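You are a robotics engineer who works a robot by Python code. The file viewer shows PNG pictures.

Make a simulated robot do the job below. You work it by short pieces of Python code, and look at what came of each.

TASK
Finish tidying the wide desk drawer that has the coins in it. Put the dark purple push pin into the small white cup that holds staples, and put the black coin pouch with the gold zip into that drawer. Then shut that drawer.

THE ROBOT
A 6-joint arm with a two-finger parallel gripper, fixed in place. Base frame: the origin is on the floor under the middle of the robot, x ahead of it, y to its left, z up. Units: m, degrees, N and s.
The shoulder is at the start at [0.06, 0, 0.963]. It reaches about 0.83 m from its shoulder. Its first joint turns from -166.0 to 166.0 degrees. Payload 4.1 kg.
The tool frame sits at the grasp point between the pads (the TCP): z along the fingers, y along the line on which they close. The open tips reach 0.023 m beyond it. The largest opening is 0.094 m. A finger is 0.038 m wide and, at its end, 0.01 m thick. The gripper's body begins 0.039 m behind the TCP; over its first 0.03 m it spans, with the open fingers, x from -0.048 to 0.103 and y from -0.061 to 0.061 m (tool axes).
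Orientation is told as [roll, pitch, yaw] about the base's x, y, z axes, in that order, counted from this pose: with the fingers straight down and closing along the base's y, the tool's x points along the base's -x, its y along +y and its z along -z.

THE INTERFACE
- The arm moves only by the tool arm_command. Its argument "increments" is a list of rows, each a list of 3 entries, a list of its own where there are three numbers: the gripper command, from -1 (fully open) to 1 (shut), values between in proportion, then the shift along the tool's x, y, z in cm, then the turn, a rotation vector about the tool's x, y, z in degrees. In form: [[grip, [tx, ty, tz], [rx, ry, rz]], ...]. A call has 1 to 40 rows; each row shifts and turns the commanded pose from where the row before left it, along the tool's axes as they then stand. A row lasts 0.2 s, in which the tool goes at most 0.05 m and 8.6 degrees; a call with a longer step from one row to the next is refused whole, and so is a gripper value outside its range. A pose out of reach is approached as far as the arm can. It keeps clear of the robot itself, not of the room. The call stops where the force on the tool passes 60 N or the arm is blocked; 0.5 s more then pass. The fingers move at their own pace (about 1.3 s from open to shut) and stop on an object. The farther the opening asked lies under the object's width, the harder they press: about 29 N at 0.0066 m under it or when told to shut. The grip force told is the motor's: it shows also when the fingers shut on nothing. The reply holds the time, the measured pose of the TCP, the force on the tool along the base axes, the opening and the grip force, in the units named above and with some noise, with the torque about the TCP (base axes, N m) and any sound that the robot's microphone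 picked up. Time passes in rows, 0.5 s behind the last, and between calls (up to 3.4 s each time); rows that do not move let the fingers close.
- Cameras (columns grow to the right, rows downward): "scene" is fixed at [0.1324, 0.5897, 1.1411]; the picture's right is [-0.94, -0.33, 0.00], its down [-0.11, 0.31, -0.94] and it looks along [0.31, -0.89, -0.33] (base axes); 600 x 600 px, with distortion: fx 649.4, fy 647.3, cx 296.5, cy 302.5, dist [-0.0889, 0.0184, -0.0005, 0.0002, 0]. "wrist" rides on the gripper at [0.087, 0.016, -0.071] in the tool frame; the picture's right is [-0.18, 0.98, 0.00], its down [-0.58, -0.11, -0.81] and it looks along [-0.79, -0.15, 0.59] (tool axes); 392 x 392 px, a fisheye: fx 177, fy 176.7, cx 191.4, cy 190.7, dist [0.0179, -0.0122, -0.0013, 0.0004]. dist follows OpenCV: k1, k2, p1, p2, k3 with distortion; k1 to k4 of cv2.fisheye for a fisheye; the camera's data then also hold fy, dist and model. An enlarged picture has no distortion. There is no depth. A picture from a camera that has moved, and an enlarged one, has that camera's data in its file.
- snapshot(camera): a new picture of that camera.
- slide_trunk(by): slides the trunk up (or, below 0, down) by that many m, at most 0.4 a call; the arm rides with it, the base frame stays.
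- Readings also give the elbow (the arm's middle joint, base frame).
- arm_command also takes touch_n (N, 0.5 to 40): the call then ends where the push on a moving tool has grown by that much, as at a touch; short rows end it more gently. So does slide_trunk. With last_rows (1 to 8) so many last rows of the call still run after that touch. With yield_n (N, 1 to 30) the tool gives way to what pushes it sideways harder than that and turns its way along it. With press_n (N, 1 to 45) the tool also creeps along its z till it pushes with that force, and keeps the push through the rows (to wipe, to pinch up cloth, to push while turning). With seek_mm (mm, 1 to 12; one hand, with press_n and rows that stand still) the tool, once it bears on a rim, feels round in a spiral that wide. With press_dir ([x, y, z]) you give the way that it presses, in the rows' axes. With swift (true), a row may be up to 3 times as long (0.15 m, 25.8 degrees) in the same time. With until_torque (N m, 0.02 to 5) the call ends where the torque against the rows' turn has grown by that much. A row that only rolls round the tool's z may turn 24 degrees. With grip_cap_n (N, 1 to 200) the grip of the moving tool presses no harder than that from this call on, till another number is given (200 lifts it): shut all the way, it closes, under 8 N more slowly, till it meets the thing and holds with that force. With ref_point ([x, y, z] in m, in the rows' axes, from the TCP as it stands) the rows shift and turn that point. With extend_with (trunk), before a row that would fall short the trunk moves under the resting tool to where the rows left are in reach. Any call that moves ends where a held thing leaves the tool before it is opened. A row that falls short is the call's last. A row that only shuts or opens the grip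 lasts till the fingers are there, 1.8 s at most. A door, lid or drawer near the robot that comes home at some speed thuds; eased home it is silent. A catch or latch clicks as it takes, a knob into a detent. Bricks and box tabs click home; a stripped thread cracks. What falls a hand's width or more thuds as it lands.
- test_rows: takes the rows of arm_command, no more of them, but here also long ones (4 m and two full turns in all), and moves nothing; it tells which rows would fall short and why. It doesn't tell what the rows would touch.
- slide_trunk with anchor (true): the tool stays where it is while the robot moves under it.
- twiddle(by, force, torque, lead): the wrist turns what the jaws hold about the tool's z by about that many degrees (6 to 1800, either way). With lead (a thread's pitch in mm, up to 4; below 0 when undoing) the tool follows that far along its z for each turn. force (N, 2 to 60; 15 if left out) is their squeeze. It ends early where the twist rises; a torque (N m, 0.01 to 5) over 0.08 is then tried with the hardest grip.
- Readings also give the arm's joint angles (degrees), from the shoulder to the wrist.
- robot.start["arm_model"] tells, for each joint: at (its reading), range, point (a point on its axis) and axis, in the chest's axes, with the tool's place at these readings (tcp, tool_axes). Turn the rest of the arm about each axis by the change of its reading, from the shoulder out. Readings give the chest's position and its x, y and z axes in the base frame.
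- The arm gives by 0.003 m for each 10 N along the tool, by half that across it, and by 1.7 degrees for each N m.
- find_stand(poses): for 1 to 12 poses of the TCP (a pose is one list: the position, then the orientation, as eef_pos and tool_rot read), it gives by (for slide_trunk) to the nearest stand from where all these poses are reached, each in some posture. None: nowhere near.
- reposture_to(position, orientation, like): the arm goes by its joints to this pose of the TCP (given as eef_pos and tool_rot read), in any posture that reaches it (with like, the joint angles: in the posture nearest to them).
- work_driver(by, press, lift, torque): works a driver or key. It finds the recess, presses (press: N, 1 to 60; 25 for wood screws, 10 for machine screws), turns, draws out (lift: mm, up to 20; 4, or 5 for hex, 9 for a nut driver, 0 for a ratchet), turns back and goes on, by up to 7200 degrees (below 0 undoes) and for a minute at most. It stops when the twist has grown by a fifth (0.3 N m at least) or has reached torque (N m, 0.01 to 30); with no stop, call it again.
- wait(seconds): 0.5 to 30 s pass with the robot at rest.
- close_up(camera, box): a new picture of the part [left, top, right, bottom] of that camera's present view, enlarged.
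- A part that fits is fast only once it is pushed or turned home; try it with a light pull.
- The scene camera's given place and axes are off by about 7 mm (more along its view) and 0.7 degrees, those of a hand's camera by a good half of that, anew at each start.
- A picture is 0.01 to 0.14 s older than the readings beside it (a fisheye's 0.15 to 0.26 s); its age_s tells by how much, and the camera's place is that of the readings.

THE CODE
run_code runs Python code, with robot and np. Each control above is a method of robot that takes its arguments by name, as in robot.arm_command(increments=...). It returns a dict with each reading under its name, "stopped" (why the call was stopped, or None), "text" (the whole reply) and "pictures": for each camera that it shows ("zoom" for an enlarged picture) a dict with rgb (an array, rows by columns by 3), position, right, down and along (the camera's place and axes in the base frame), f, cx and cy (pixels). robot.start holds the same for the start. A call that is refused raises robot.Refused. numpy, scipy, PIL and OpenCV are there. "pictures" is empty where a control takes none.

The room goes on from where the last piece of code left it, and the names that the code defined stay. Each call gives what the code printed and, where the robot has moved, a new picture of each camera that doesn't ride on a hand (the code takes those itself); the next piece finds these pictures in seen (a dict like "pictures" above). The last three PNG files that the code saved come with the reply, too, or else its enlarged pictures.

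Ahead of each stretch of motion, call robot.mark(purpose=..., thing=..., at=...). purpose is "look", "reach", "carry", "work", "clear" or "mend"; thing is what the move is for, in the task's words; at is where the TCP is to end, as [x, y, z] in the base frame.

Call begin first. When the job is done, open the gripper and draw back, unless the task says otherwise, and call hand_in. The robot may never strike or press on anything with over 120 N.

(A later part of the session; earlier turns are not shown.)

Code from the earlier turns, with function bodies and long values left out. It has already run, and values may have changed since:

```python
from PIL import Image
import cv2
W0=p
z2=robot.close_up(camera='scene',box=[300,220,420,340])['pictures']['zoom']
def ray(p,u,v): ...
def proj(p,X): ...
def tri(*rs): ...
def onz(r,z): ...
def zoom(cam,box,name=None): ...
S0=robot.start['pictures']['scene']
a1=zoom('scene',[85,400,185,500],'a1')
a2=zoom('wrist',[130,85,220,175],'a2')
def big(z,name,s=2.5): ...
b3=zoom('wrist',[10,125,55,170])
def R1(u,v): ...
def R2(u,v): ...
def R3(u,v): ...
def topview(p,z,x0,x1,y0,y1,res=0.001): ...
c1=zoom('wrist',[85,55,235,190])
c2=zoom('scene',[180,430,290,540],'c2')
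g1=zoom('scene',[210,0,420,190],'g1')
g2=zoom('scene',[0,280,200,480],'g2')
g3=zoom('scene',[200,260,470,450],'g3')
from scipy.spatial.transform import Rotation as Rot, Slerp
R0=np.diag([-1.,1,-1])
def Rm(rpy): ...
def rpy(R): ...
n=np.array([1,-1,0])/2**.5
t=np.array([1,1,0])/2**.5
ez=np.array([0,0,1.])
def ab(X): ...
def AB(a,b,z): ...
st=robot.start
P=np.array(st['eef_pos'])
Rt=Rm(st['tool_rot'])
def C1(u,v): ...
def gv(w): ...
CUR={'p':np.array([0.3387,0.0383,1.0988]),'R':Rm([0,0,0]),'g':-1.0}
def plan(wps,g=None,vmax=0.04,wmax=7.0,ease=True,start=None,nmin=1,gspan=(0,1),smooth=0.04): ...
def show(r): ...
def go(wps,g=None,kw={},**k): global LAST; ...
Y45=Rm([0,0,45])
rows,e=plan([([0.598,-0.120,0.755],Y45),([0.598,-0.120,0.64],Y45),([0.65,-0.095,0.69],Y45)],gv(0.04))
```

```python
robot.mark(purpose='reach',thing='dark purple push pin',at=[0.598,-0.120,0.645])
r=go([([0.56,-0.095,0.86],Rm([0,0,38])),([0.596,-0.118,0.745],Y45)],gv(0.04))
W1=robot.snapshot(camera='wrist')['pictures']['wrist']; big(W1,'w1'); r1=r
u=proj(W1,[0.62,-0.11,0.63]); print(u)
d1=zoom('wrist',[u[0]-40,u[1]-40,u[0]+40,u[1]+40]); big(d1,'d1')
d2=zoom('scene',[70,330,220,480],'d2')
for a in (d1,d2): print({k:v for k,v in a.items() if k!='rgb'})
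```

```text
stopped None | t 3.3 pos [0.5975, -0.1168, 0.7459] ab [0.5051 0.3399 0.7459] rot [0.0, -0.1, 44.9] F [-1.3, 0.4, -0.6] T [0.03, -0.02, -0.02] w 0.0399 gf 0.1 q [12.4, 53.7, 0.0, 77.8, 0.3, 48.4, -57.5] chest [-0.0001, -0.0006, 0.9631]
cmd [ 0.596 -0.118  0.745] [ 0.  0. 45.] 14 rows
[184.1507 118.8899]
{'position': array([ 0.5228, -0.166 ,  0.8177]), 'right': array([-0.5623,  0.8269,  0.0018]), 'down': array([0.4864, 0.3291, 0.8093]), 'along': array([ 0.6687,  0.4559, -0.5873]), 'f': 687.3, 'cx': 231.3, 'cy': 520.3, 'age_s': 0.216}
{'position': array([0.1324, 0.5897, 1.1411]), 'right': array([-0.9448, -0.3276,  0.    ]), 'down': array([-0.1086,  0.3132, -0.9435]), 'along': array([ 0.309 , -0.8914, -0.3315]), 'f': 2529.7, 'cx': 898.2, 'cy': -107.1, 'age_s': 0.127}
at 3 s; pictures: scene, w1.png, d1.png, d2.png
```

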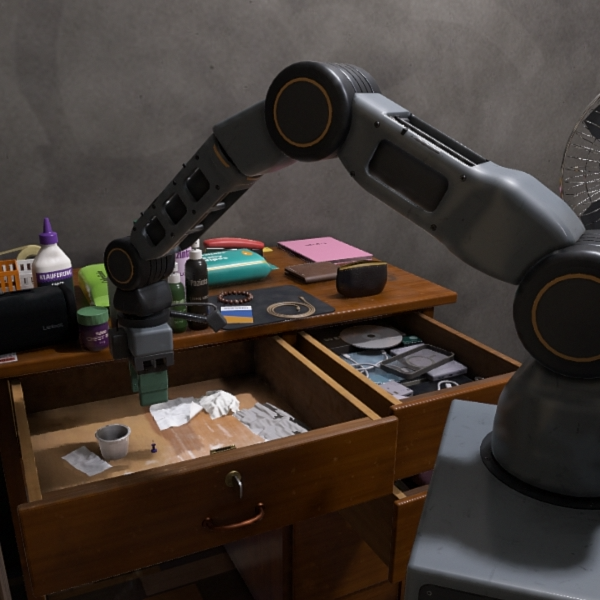

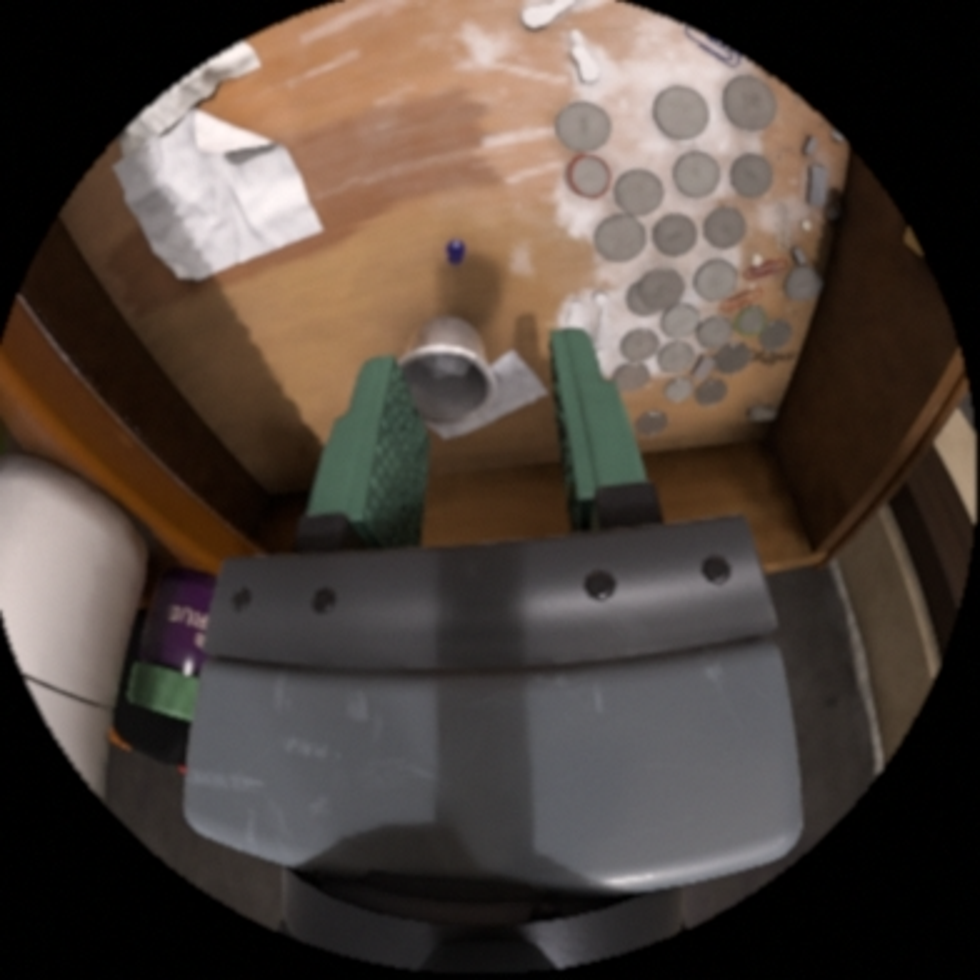

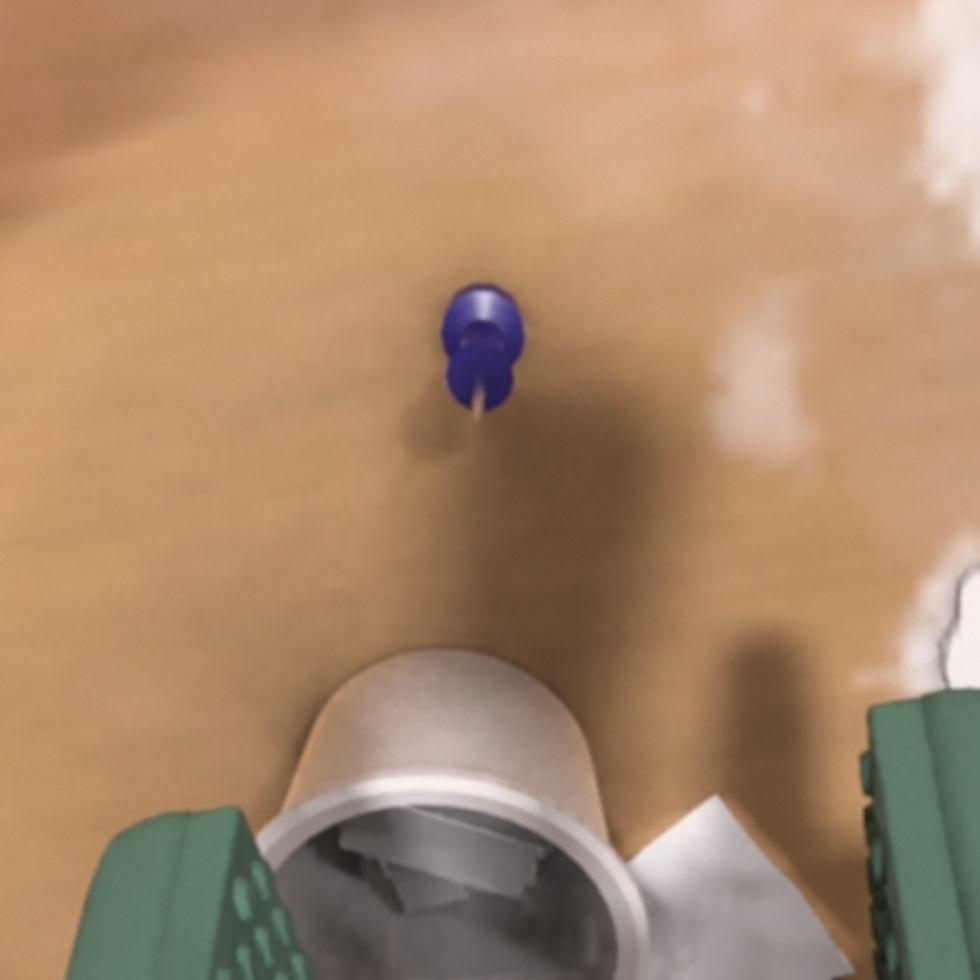

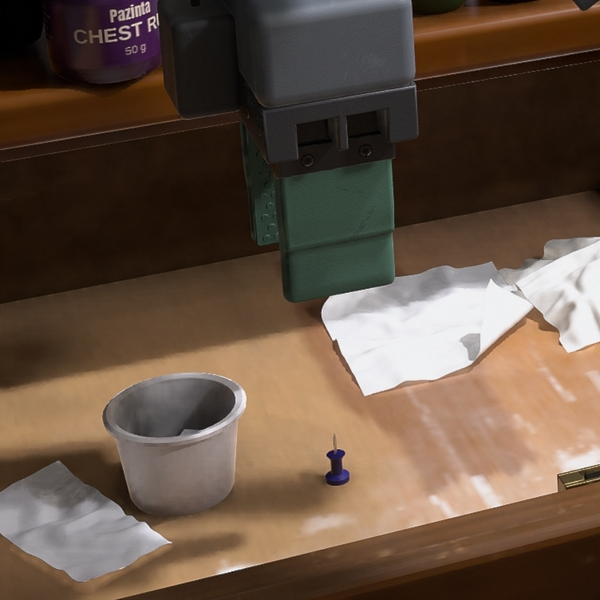

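```python
from scipy.optimize import least_squares
def s25(u,v): return ((u+.5)/2.5-.5,(v+.5)/2.5-.5)
def corr(p,x):
    sc=np.allclose(p['position'],S0['position'])
    d=x[:6] if sc else x[6:12]
    M=np.stack([p['right'],p['down'],p['along']],1)
    M2=M@Rot.from_rotvec(d[3:]).as_matrix()
    q=dict(p); q['position']=p['position']+M@d[:3]; q['right'],q['down'],q['along']=M2.T
    return q
def TP(r,q): return np.array(r['eef_pos'])+Rm(r['tool_rot'])@np.array(q)
known=[(g1,(136,506),TP(st,(0,.057,.023)),2),(g1,(304,476),TP(st,(.019,-.047,.023)),2),(g1,(207,505),TP(st,(.019,.047,.023)),2),
 (d2,(287,304),TP(r1,(-.019,.03,.023)),2),(d2,(396,283),TP(r1,(.019,.03,.023)),2),
 (d1,s25(240,806),TP(r1,(.019,-.0205,.023)),3),(d1,s25(868,705),TP(r1,(.019,.0205,.023)),3),
 (W0,s25(651,322),TP(st,(.019,.0475,.023)),1.5),(W0,s25(305,372),TP(st,(.019,-.0475,.023)),1.5)]
lm={'pinbase':[(a1,(414.5,298),2),(a2,(156.5,228),1),(d1,s25(483,330),1.5)],
'pintop':[(a1,(412,264),2),(d1,s25(480,378),1.5)],
'pintip':[(a1,(410,233),2),(d1,s25(476,424),2)],
'paper':[(a1,(456,178),2),(a2,(109,255),1),(W1,s25(324,230),.7)],
'paper2':[(a1,(168,398),2),(a2,(221,247),1),(d1,s25(717,794),1.5)],
'paper2b':[(d2,(80,582),3),(a2,(257,252),1),(W1,s25(548,395),.7)],
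'cup':[(a1,(172,194),3),(a2,(193,286),1),(W1,s25(445,385),1.5)],
'coin1':[(a2,(137,150),1),(W1,s25(583,126),.6)],
'coin2':[(a2,(161,65),1),(W1,s25(749,102),.6)],
'coin3':[(a2,(329,223),1),(W1,s25(651,422),.6)],
'coin4':[(a2,(160.5,164),1),(W1,s25(588,176),.6)],
'pouchR':[(z2,(431,210),3),(b3,s25(236,507),2)],
'pouchL':[(z2,(190,240),3),(b3,s25(679,657),2)],
'card1':[(g3,(117,225),1.5),(c1,s25(200,762),1)],
'card2':[(g3,(47,228),1.5),(c1,s25(279,812),1)],
'sideR':[(g3,(392,441),2),(c1,s25(207,117),1.5)],
'hR':[(c2,(435,418),5),(c1,s25(634,322),1.5)],
'hL':[(c2,(152,502),5),(c1,s25(740,406),1.5)],
'cd':[(z2,(354,579),2),(b3,s25(705,308),2)],
}
def BA():
    names=list(lm); X0=[tri(*[ray(p,*uv) for p,uv,s in lm[k]])[0] for k in names]
    def res(x):
        o=[x[:3]/[.005,.005,.01],x[3:6]/np.radians(.5),x[6:9]/.003,x[9:12]/np.radians(.3)]
        for p,uv,X,s in known: o.append((proj(corr(p,x),X)-uv)/s)
        for i,k in enumerate(names):
            for p,uv,s in lm[k]: o.append((proj(corr(p,x),x[12+3*i:15+3*i])-uv)/s)
        return np.concatenate(o)
    sol=least_squares(res,np.concatenate([np.zeros(12)]+X0),x_scale=0.01)
    x=sol.x; sd=np.sqrt(np.diag(np.linalg.inv(sol.jac.T@sol.jac)))
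    print('cost',sol.cost,len(sol.fun),'scene',x[:3],np.degrees(x[3:6]),'wrist',x[6:9],np.degrees(x[9:12]))
    out={k:x[12+3*i:15+3*i] for i,k in enumerate(names)}
    for i,k in enumerate(names): print(k,out[k],ab(out[k]),sd[12+3*i:15+3*i])
    return x[:12],out,sol
XC,LM,sol=BA()
print(sol.fun[12:30])
```

```text
cost 9.628803907590894 116 scene [-0.0003  0.0009 -0.0052] [ 0.6861  0.0268 -0.1744] wrist [-0.0024 -0.0009  0.0024] [-0.4585 -0.1058 -0.0688]
pinbase [ 0.6043 -0.1259  0.6258] [0.5163 0.3383 0.6258] [0.0005 0.0005 0.0008]
pintop [ 0.6043 -0.1259  0.6358] [0.5163 0.3383 0.6358] [0.0005 0.0005 0.0008]
pintip [ 0.6043 -0.1259  0.6447] [0.5164 0.3383 0.6447] [0.0006 0.0005 0.0008]
paper [ 0.6264 -0.1838  0.6248] [0.5729 0.313  0.6248] [0.0009 0.0009 0.0012]
paper2 [ 0.6382 -0.068   0.6248] [0.4994 0.4032 0.6248] [0.0006 0.0005 0.0008]
paper2b [ 0.6508 -0.0329  0.6275] [0.4834 0.4369 0.6275] [0.001  0.0008 0.0012]
cup [ 0.6544 -0.0997  0.66  ] [0.5333 0.3922 0.66  ] [0.0012 0.0011 0.0013]
coin1 [ 0.5259 -0.1171  0.6237] [0.4547 0.289  0.6237] [0.0008 0.0008 0.0017]
coin2 [ 0.4629 -0.0739  0.6227] [0.3796 0.2751 0.6227] [0.0008 0.0009 0.0013]
coin3 [0.6317 0.0432 0.6233] [0.4161 0.4772 0.6233] [0.0013 0.0011 0.0017]
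coin4 [ 0.5421 -0.1008  0.6238] [0.4546 0.3121 0.6238] [0.0008 0.0008 0.0018]
pouchR [ 0.3625 -0.6027  0.8173] [ 0.6825 -0.1698  0.8173] [0.0031 0.0115 0.005 ]
pouchL [ 0.4396 -0.5329  0.8163] [ 0.6877 -0.066   0.8163] [0.0034 0.0091 0.0043]
card1 [ 0.5336 -0.3453  0.7626] [0.6215 0.1332 0.7626] [0.0026 0.0044 0.0029]
card2 [ 0.5821 -0.3228  0.7623] [0.6398 0.1834 0.7623] [0.0028 0.0042 0.0027]
sideR [ 0.2772 -0.1551  0.7244] [0.3057 0.0864 0.7244] [0.001  0.0026 0.0024]
hR [ 0.3904 -0.0217  0.6497] [0.2914 0.2607 0.6497] [0.0014 0.0024 0.0025]
hL [0.4389 0.0264 0.6493] [0.2917 0.329  0.6493] [0.0016 0.0023 0.0025]
cd [ 0.3733 -0.5411  0.6854] [ 0.6465 -0.1187  0.6854] [0.0025 0.008  0.0046]
[-0.4579  0.4007 -0.1508 -0.7698  0.3165  0.3754  0.7682  0.1507 -0.1932
 -0.1613 -0.2419 -0.5596 -0.5163 -0.4107  0.2402  1.1719  0.6486  1.1052]
at 3 s; pictures: none, as the robot has not moved
```

```python
for i in range(4):
    s=robot.snapshot(camera='wrist'); print(s.get('eef_pos'),s.get('tool_rot'),s.get('time'),s['pictures']['wrist']['position'],s['pictures']['wrist']['along'])
print(s['text'])
print(W1['position'])
cw=corr(W1,XC)
print('desk edge',[ab(onz(ray(cw,*s25(*uv)),.75)) for uv in [(0,370),(100,485),(200,565)]])
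print('desk edge low',[ab(onz(ray(cw,*s25(*uv)),.735)) for uv in [(20,300),(140,437),(265,550)]])
```

```text
None None None [ 0.5228 -0.166   0.8177] [ 0.6687  0.4559 -0.5873]
None None None [ 0.5228 -0.166   0.8177] [ 0.6687  0.4559 -0.5873]
None None None [ 0.5228 -0.166   0.8177] [ 0.6687  0.4559 -0.5873]
None None None [ 0.5228 -0.166   0.8177] [ 0.6687  0.4559 -0.5873]
taken
[ 0.5228 -0.166   0.8177]
desk edge [array([0.6313, 0.266 , 0.75  ]), array([0.6388, 0.323 , 0.75  ]), array([0.6406, 0.3859, 0.75  ])]
desk edge low [array([0.6217, 0.2554, 0.735 ]), array([0.619 , 0.3195, 0.735 ]), array([0.618, 0.402, 0.735])]
at 3 s; pictures: none, as the robot has not moved
```

```python
CUR['p']=np.array([0.5971,-0.1170,0.7458])
robot.mark(purpose='reach',thing='dark purple push pin',at=[0.604,-0.126,0.648])
r=go([([0.604,-0.1262,0.70],Y45),([0.604,-0.1262,0.6485],Y45)],gv(0.026),vmax=0.02,smooth=0.02,gspan=(0,0.6)); r2=r
W2=robot.snapshot(camera='wrist')['pictures']['wrist']; big(W2,'w2')
u=proj(W2,LM['pintop'])
e1=zoom('wrist',[u[0]-40,u[1]-40,u[0]+40,u[1]+40]); big(e1,'e1')
e2=zoom('scene',[85,380,205,500],'e2')
for k in ('pinbase','pintop','pintip'): print(k,(proj(corr(e1,XC),LM[k])+.5)*2.5-.5)
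```

```text
stopped None | t 5.1 pos [0.6033, -0.1271, 0.648] ab [0.5165 0.3367 0.648 ] rot [0.1, -0.1, 44.9] F [-0.1, 0.7, -0.6] T [0.0, 0.0, 0.0] w 0.0269 gf 0.0 q [13.3, 67.7, 0.0, 69.6, 0.3, 42.8, -58.4] chest [-0.0001, -0.0006, 0.9631]
cmd [ 0.604  -0.1262  0.6485] [ 0.  0. 45.] 7 rows
pinbase [542.2694 380.8033]
pintop [543.3427 501.0882]
pintip [543.5069 619.1224]
at 5 s; pictures: scene, w2.png, e1.png, e2.png
```

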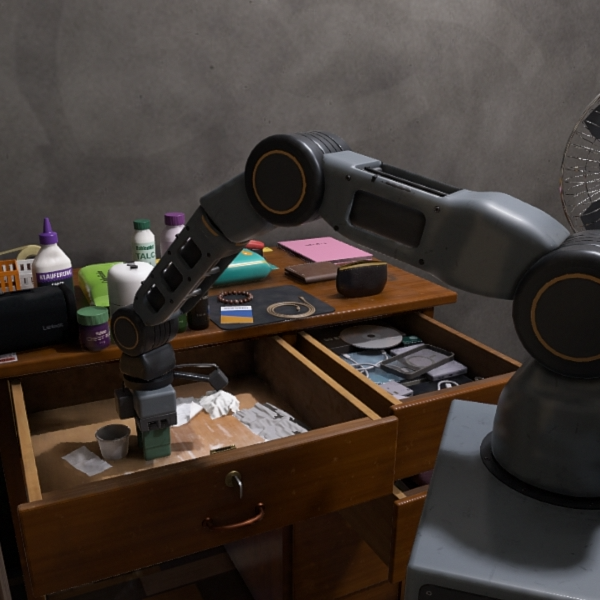

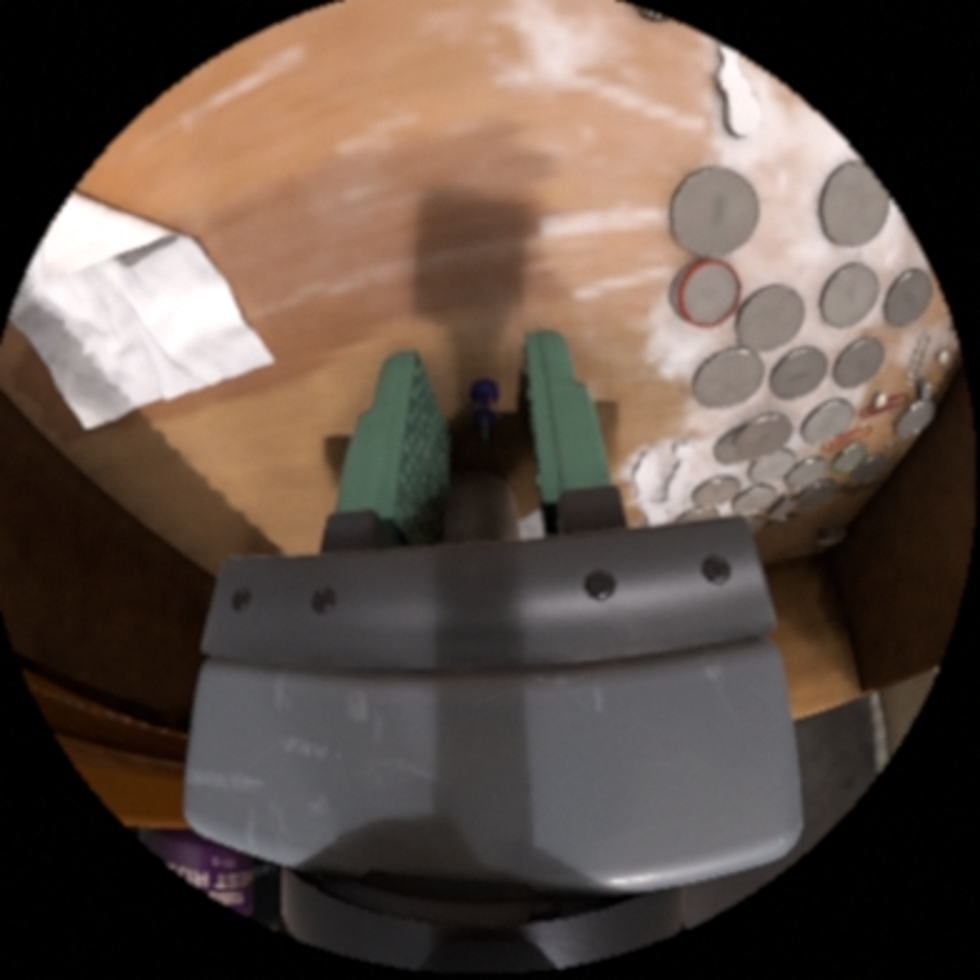

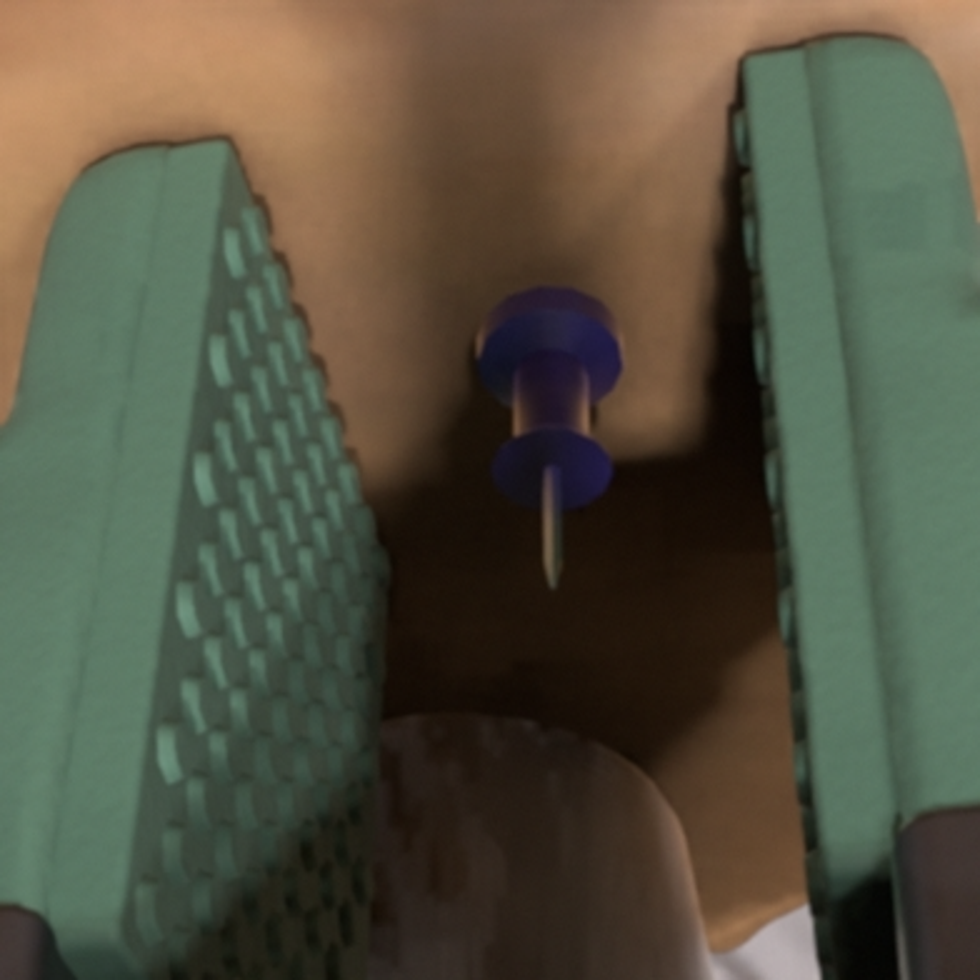

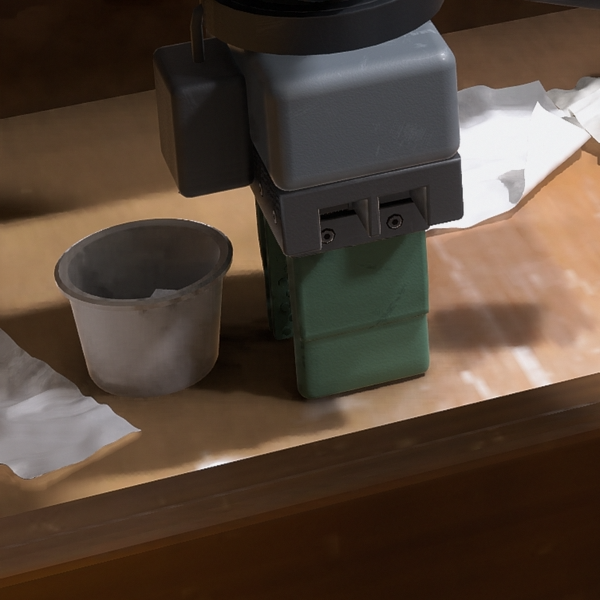

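```python
r=robot.arm_command(increments=[[1,[0,0,0],[0,0,0]]],grip_cap_n=10); CUR['g']=1.0; show(r)
e3=zoom('wrist',[u[0]-40,u[1]-40,u[0]+40,u[1]+40]); big(e3,'e3')
```

```text
stopped None | t 7.1 pos [0.6035, -0.1272, 0.6479] ab [0.5167 0.3368 0.6479] rot [0.1, -0.1, 44.9] F [-0.2, -0.1, -0.1] T [0.01, -0.02, -0.02] w 0.0077 gf 19.1 q [13.3, 67.7, 0.0, 69.5, 0.3, 42.8, -58.4] chest [-0.0001, -0.0006, 0.9631]
at 7 s; pictures: scene, e3.png
```

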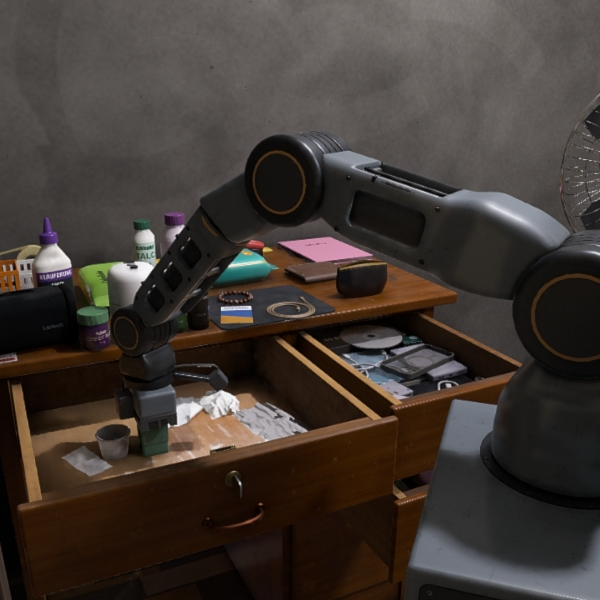

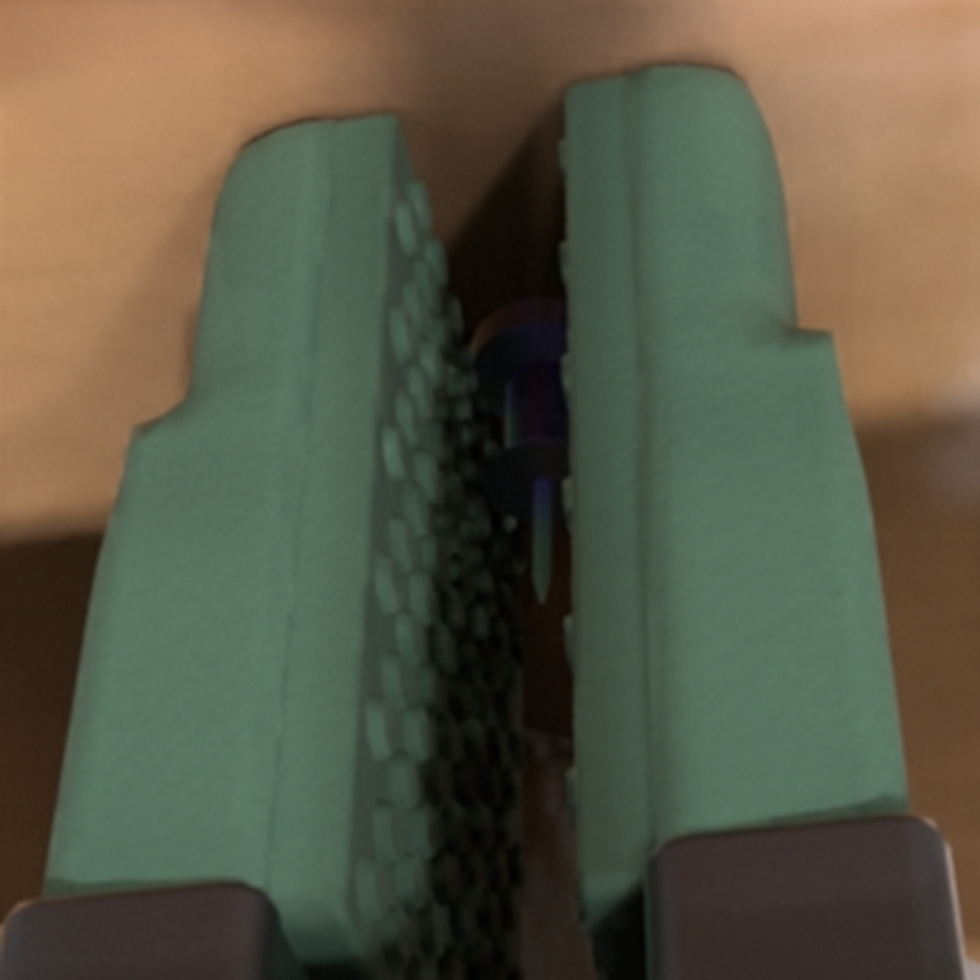

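```python
rim=[(a1,(65,208)),(a1,(279,183)),(a1,(190,143)),(a1,(120,155)),(a1,(245,152)),(a1,(85,177)),(d1,s25(420,775)),(d1,s25(300,806)),(d1,s25(560,800)),(d1,s25(648,930)),(d1,s25(620,853))]
def f(x): return [np.linalg.norm(onz(ray(corr(p,XC),*uv),x[2])[:2]-x[:2])-x[3] for p,uv in rim]
so=least_squares(f,[.654,-.1,.66,.025],x_scale=.001); print(so.x,so.fun)
c=so.x
assert np.linalg.norm(c[:3]-LM['cup'])<0.005
tgt=np.array([c[0],c[1],0.6885])
robot.mark(purpose='carry',thing='dark purple push pin',at=tgt.tolist())
r=go([([0.604,-0.1262,0.704],Y45),([c[0],c[1],0.704],Y45),(tgt,Y45)],vmax=0.016,smooth=0.014); r3=r
W3=robot.snapshot(camera='wrist')['pictures']['wrist']; big(W3,'w3')
e4=zoom('wrist',[u[0]-55,u[1]-65,u[0]+55,u[1]+45]); big(e4,'e4')
e5=zoom('scene',[55,360,175,480],'e5')
```

```text
[ 0.6548 -0.0997  0.66    0.0259] [-0.0004 -0.      0.0001  0.0011 -0.001  -0.0002 -0.0002 -0.0001  0.0009
 -0.0006  0.0003]
stopped None | t 9.8 pos [0.6529, -0.1013, 0.6883] ab [0.5333 0.39   0.6883] rot [0.1, 0.0, 44.9] F [0.0, 0.7, 0.0] T [0.01, 0.0, -0.02] w 0.0077 gf 18.5 q [9.7, 70.8, 0.0, 54.9, 0.2, 54.4, -54.8] chest [-0.0001, -0.0006, 0.9631]
cmd [ 0.6548 -0.0997  0.6885] [ 0.  0. 45.] 11 rows
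at 10 s; pictures: scene, w3.png, e4.png, e5.png
```

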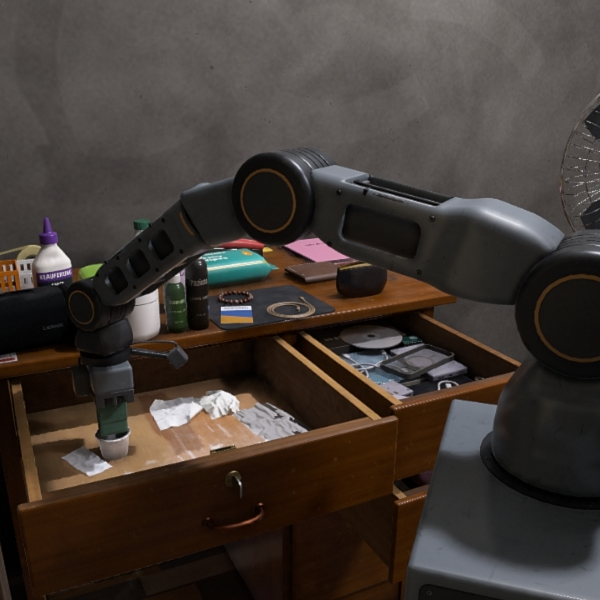

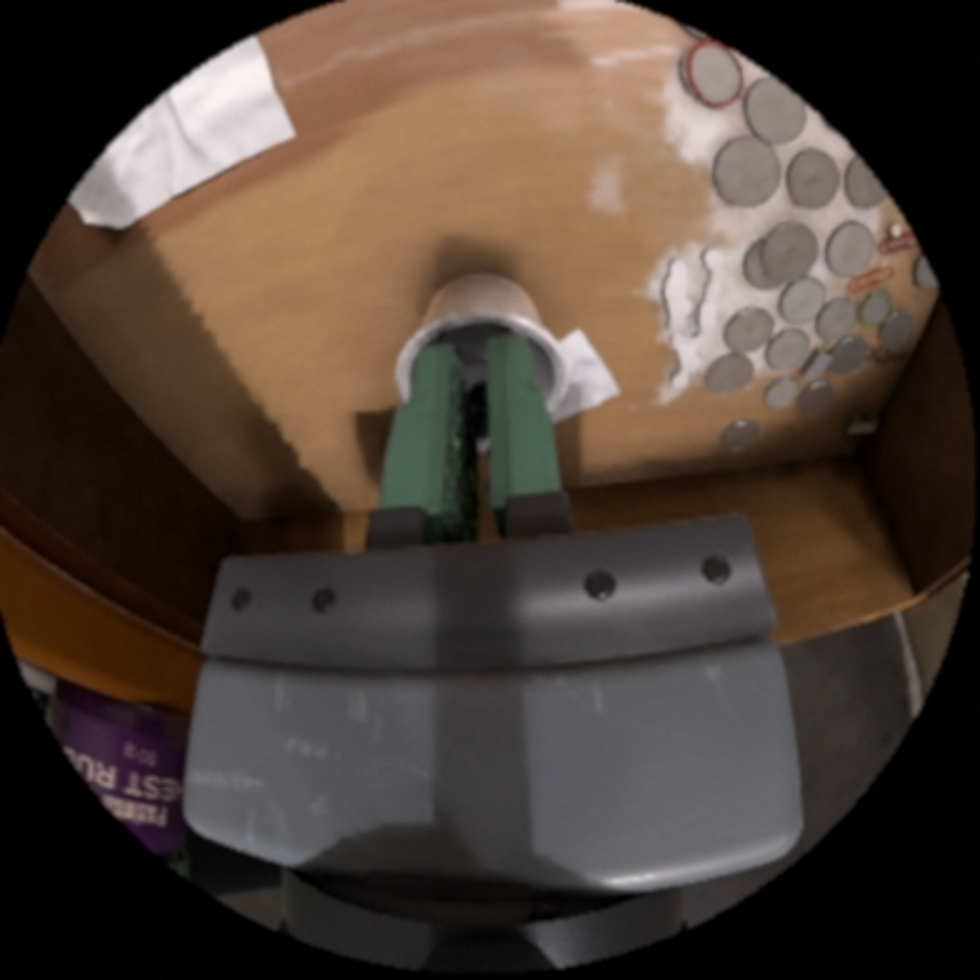

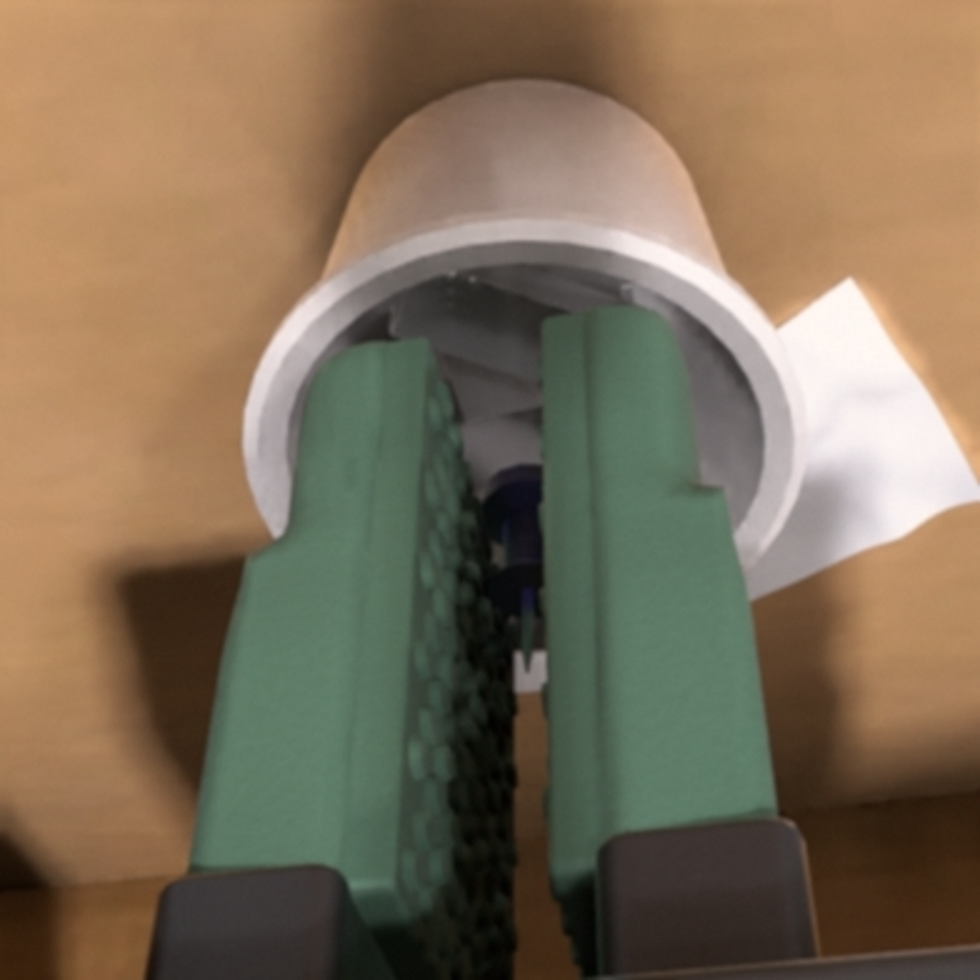

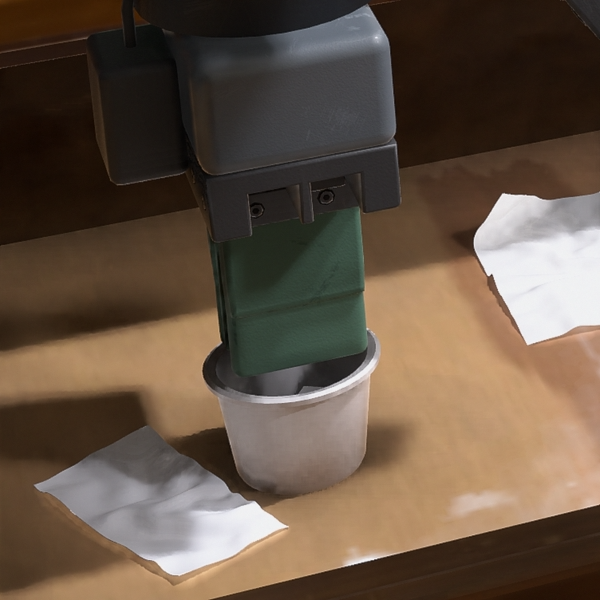

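```python
robot.mark(purpose='clear',thing='dark purple push pin',at=CUR['p'].tolist())
r=robot.arm_command(increments=[[gv(0.024),[0,0,0],[0,0,0]]]); CUR['g']=gv(0.024); show(r)
e6=zoom('wrist',[u[0]-55,u[1]-65,u[0]+55,u[1]+45]); big(e6,'e6')
e7=zoom('scene',[55,380,175,500],'e7')
```

```text
stopped None | t 10.5 pos [0.653, -0.1013, 0.6882] ab [0.5334 0.3901 0.6882] rot [0.1, 0.0, 44.9] F [-0.2, 0.4, 0.9] T [-0.02, -0.04, 0.0] w 0.0238 gf 0.1 q [9.7, 70.8, 0.0, 54.9, 0.2, 54.4, -54.8] chest [-0.0001, -0.0006, 0.9631]
at 11 s; pictures: scene, e6.png, e7.png
```

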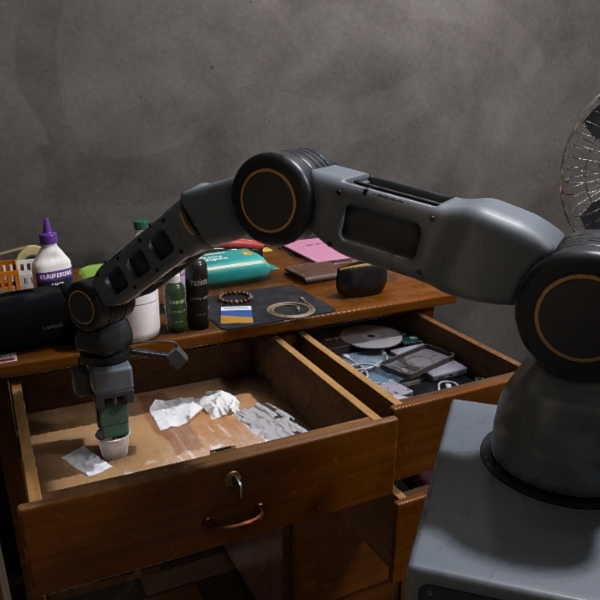

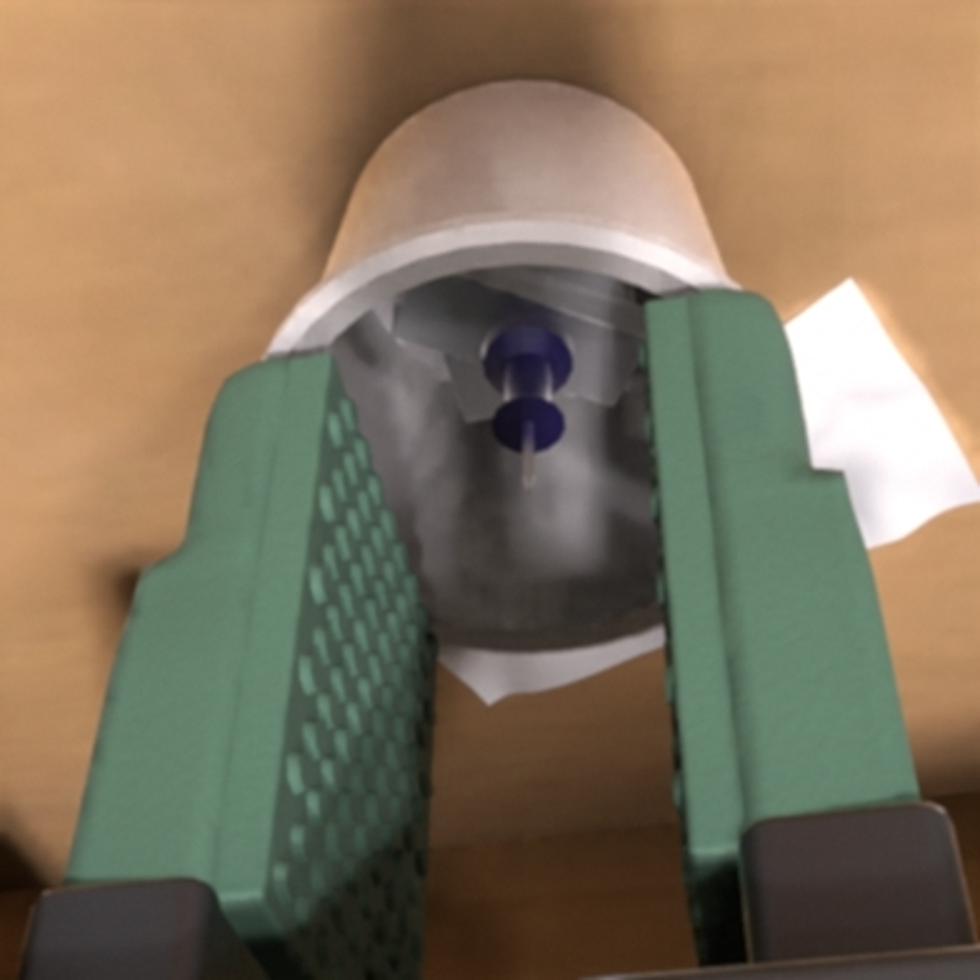

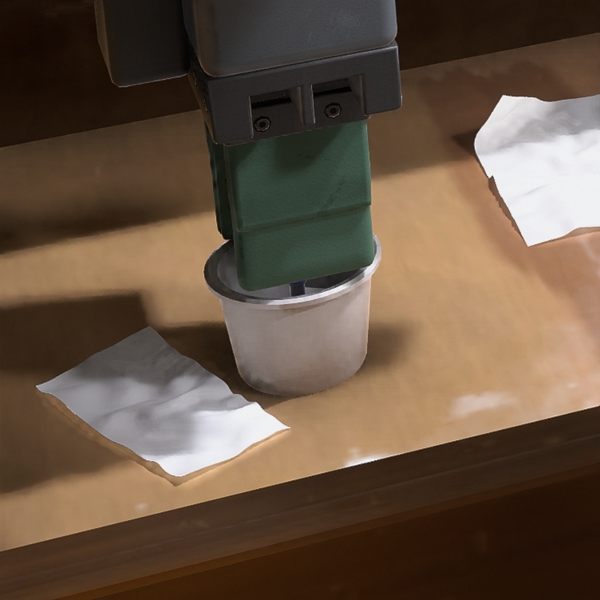

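```python
known+= [(e2,(299,400),TP(r2,(-.019,.0235,.023)),3),(e2,(430,372),TP(r2,(.019,.0235,.023)),3),
 (e5,(237,378),TP(r3,(-.019,.0139,.023)),3),(e5,(368,350),TP(r3,(.019,.0139,.023)),3)]
lm['pintop'].append((e1,s25(552,469),3)); lm['pintip'].append((e1,s25(553,590),3))
lm['paper']+=[(W2,s25(274,361),.7),(W3,s25(296,135),.7)]
lm['paper2'].append((e4,s25(851,277),2)); lm['coin4']+=[(W2,s25(709,292),.7),(W3,s25(714,73),.7)]
XC,LM,sol=BA()
def Rt_(tilt,yaw=45): 
    return Rot.from_euler('z',yaw-45,degrees=True).as_matrix()@Rot.from_rotvec(-t*np.radians(tilt)).as_matrix()@Y45
pc=(LM['pouchR']+LM['pouchL'])/2; print(pc,ab(pc))
for tilt in (0,4,6,8,10,12,15):
    print(tilt,robot.find_stand(poses=[[pc[0],pc[1],0.795]+rpy(Rt_(tilt)).tolist()])['text'])
tv=topview(corr(c1,XC),0.623,0.1,1.0,-0.6,0.3,0.001)
# drawer-axes view: rows a 0.75..0.25, columns b 0.55..0.05
A,B=np.meshgrid(np.arange(.75,.25,-.0005),np.arange(.55,.05,-.0005),indexing='ij')
X=(A+B)/2**.5;Y=(B-A)/2**.5
im=cv2.remap(tv,((0.3-Y)/.001).astype('f4'),((1.0-X)/.001).astype('f4'),cv2.INTER_CUBIC)
for k in range(0,1000,100):
    cv2.line(im,(k,0),(k,999),(0,255,255),1);cv2.line(im,(0,k),(999,k),(0,255,255),1)
    cv2.putText(im,'%.2f'%(.55-k*.0005),(k+2,14),0,.5,(255,255,0));cv2.putText(im,'%.2f'%(.75-k*.0005),(2,k-3),0,.5,(255,255,0))
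Image.fromarray(im).save('top.png')
```

```text
cost 24.526292241741345 138 scene [-0.0027  0.0013 -0.0071] [ 0.682   0.2542 -0.0752] wrist [-0.0023 -0.0001  0.0003] [-0.4169 -0.1912  0.1378]
pinbase [ 0.6038 -0.1261  0.6255] [0.5161 0.3377 0.6255] [0.0005 0.0005 0.0007]
pintop [ 0.6037 -0.1261  0.6352] [0.516  0.3377 0.6352] [0.0005 0.0004 0.0006]
pintip [ 0.6036 -0.1261  0.6443] [0.516  0.3376 0.6443] [0.0005 0.0004 0.0006]
paper [ 0.6262 -0.1852  0.6236] [0.5737 0.3118 0.6236] [0.0006 0.0005 0.0008]
paper2 [ 0.6379 -0.0683  0.6247] [0.4994 0.4028 0.6247] [0.0005 0.0004 0.0006]
paper2b [ 0.6503 -0.0329  0.6276] [0.4831 0.4366 0.6276] [0.0009 0.0008 0.0011]
cup [ 0.6539 -0.1002  0.6599] [0.5332 0.3915 0.6599] [0.0011 0.0011 0.0012]
coin1 [ 0.5246 -0.117   0.6237] [0.4537 0.2882 0.6237] [0.0007 0.0007 0.0017]
coin2 [ 0.4614 -0.0734  0.6233] [0.3781 0.2744 0.6233] [0.0007 0.0008 0.0012]
coin3 [0.6312 0.0434 0.6241] [0.4156 0.477  0.6241] [0.0012 0.0011 0.0016]
coin4 [ 0.5399 -0.101   0.625 ] [0.4532 0.3103 0.625 ] [0.0005 0.0006 0.001 ]
pouchR [ 0.3594 -0.6041  0.8166] [ 0.6813 -0.173   0.8166] [0.0028 0.0108 0.0048]
pouchL [ 0.4372 -0.5348  0.8156] [ 0.6873 -0.069   0.8156] [0.0032 0.0087 0.0041]
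card1 [ 0.5322 -0.3467  0.7619] [0.6215 0.1312 0.7619] [0.0025 0.0042 0.0028]
card2 [ 0.5809 -0.3242  0.7616] [0.64   0.1815 0.7616] [0.0027 0.0041 0.0027]
sideR [ 0.2755 -0.1548  0.7237] [0.3043 0.0854 0.7237] [0.001  0.0025 0.0023]
hR [ 0.3897 -0.0209  0.6493] [0.2904 0.2607 0.6493] [0.0014 0.0023 0.0025]
hL [0.4384 0.0271 0.649 ] [0.2908 0.3292 0.649 ] [0.0016 0.0022 0.0025]
cd [ 0.3705 -0.542   0.6845] [ 0.6452 -0.1212  0.6845] [0.0023 0.0076 0.0043]
[ 0.3983 -0.5695  0.8161] [ 0.6843 -0.121   0.8161]
0 by: None
4 by: None
6 by: None
8 by: None
10 by: None
12 by: None
15 by: 0.0
at 11 s; pictures: scene, top.png
```

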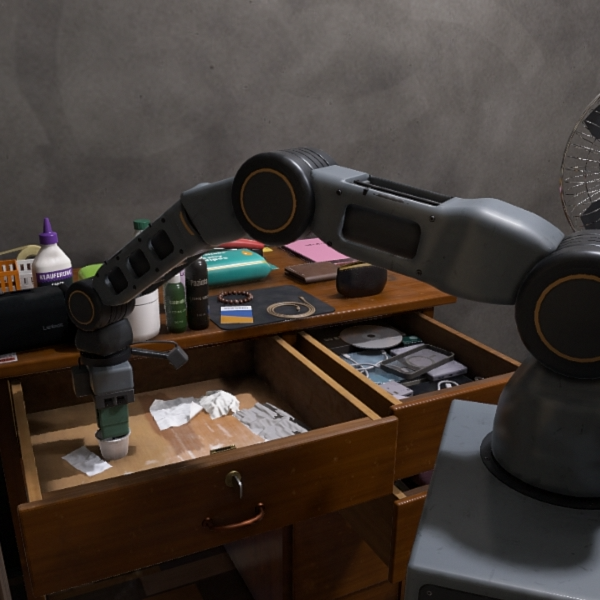

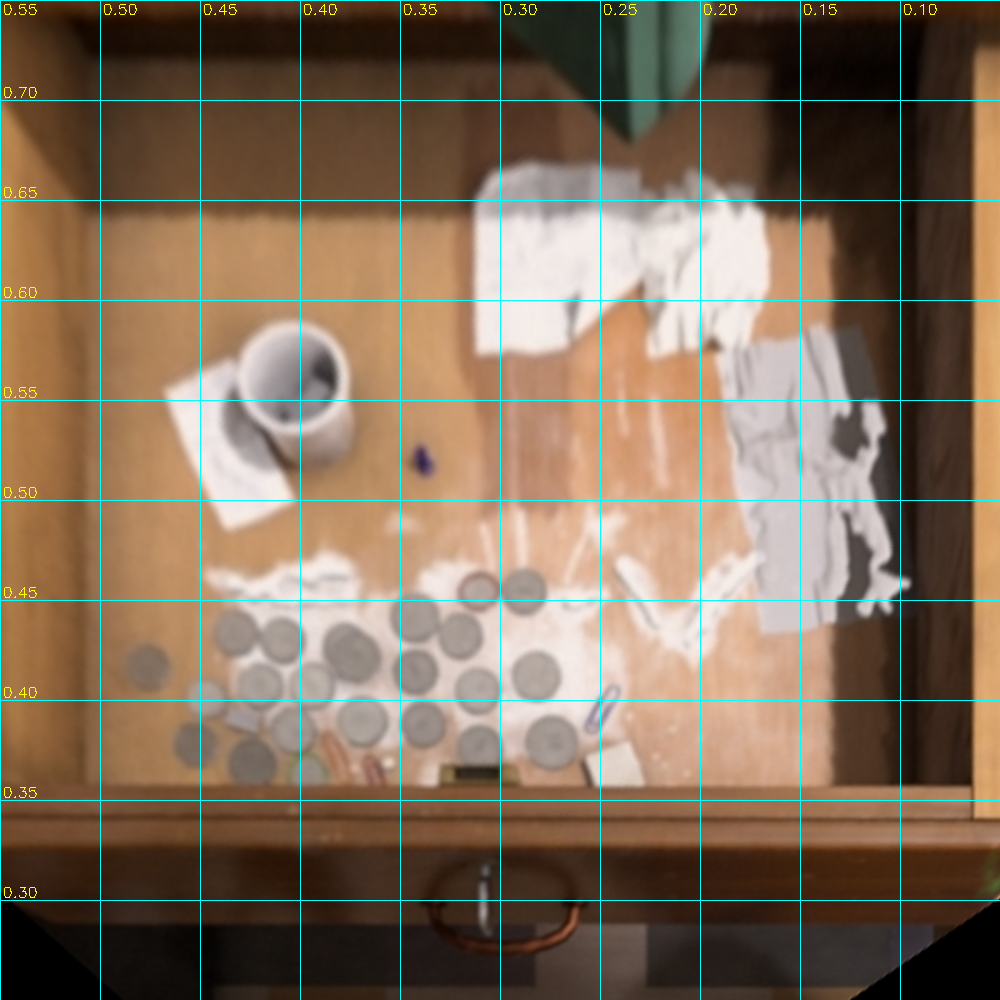

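```python
CUR['p']=np.array([0.6532,-0.1011,0.6883])
def Rts(tilt,side,yaw=45):
    return Rot.from_euler('z',yaw-45,degrees=True).as_matrix()@Rot.from_rotvec(-t*np.radians(tilt)).as_matrix()@Rot.from_rotvec(-n*np.radians(side)).as_matrix()@Y45
G=AB(0.684,-0.119,0.797)
for tilt,side in ((0,0),(6,0),(9,0),(12,0),(14,0),(6,20),(8,20),(10,20),(4,30),(6,30)):
    R=Rts(tilt,side,44)
    rows,e=plan([(AB(0.51,0.385,0.78),Y45),(AB(0.50,0.18,0.87),Rts(tilt/3,side/3)),(G-0.085*R[:,2],R),(G,R)],gv(0.08))
    print(tilt,side,ab(R[:,2]),len(rows),robot.test_rows(increments=rows)['text'][:330])
```

```text
0 0 [ 0.  0. -1.] 21 would fall short: row 18 (row 18: the arm is stretched; short by 0.011 m and 0.0 degrees; no clear posture reaches the last pose from here; it does with the tool turned by [-22.0, -21.0, 0.0] degrees about the base axes; with extend_with the robot looks for a place from which the rows are in reach)
6 0 [ 0.1045 -0.0018 -0.9945] 21 every row is in reach
9 0 [ 0.1564 -0.0027 -0.9877] 21 every row is in reach
12 0 [ 0.2079 -0.0036 -0.9781] 21 every row is in reach
14 0 [ 0.2419 -0.0042 -0.9703] 21 every row is in reach
6 20 [ 0.0922 -0.3437 -0.9345] 21 every row is in reach
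8 20 [ 0.1248 -0.3443 -0.9305] 21 every row is in reach
10 20 [ 0.1572 -0.3448 -0.9254] 21 every row is in reach
4 30 [ 0.0517 -0.501  -0.8639] 20 every row is in reach
6 30 [ 0.0818 -0.5015 -0.8613] 20 every row is in reach
at 11 s; pictures: scene
```

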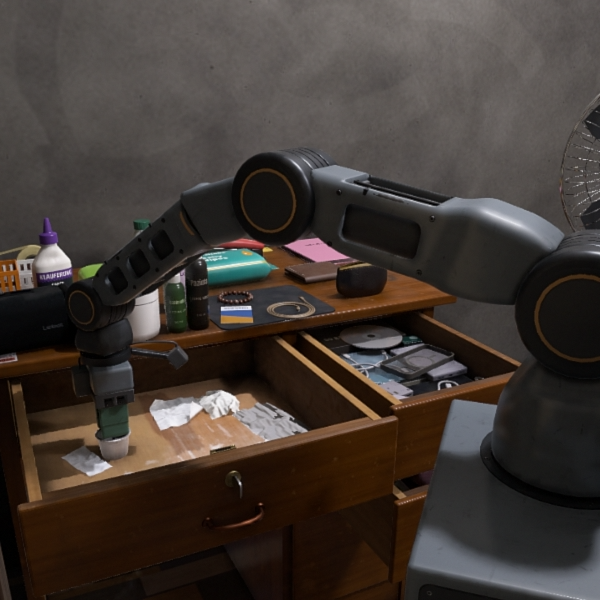

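```python
RP=Rts(9,0,44)
robot.mark(purpose='reach',thing='black coin pouch with the gold zip',at=G.tolist())
r=go([(AB(0.515,0.385,0.79),Y45),(AB(0.51,0.18,0.875),Rts(3,0)),(G-0.08*RP[:,2],RP)],gv(0.08),gspan=(0.3,0.8)); r4=r
W4=robot.snapshot(camera='wrist')['pictures']['wrist']; big(W4,'w4')
u4=proj(W4,G)
f1=zoom('wrist',[u4[0]-65,u4[1]-75,u4[0]+65,u4[1]+55]); big(f1,'f1')
f2=zoom('scene',[300,190,420,310],'f2')
```

```text
stopped None | t 14.8 pos [0.3917, -0.5592, 0.8749] ab [ 0.6724 -0.1184  0.8749] rot [-9.0, -0.3, 44.0] F [0.1, -0.2, 0.1] T [0.01, -0.01, 0.02] w 0.0792 gf 0.0 q [59.9, 59.1, 0.0, 44.1, 2.5, 68.2, -104.7] chest [-0.0001, -0.0006, 0.9631]
cmd [ 0.3908 -0.5588  0.876 ] [-9.  0. 44.] 19 rows
at 15 s; pictures: scene, w4.png, f1.png, f2.png
```

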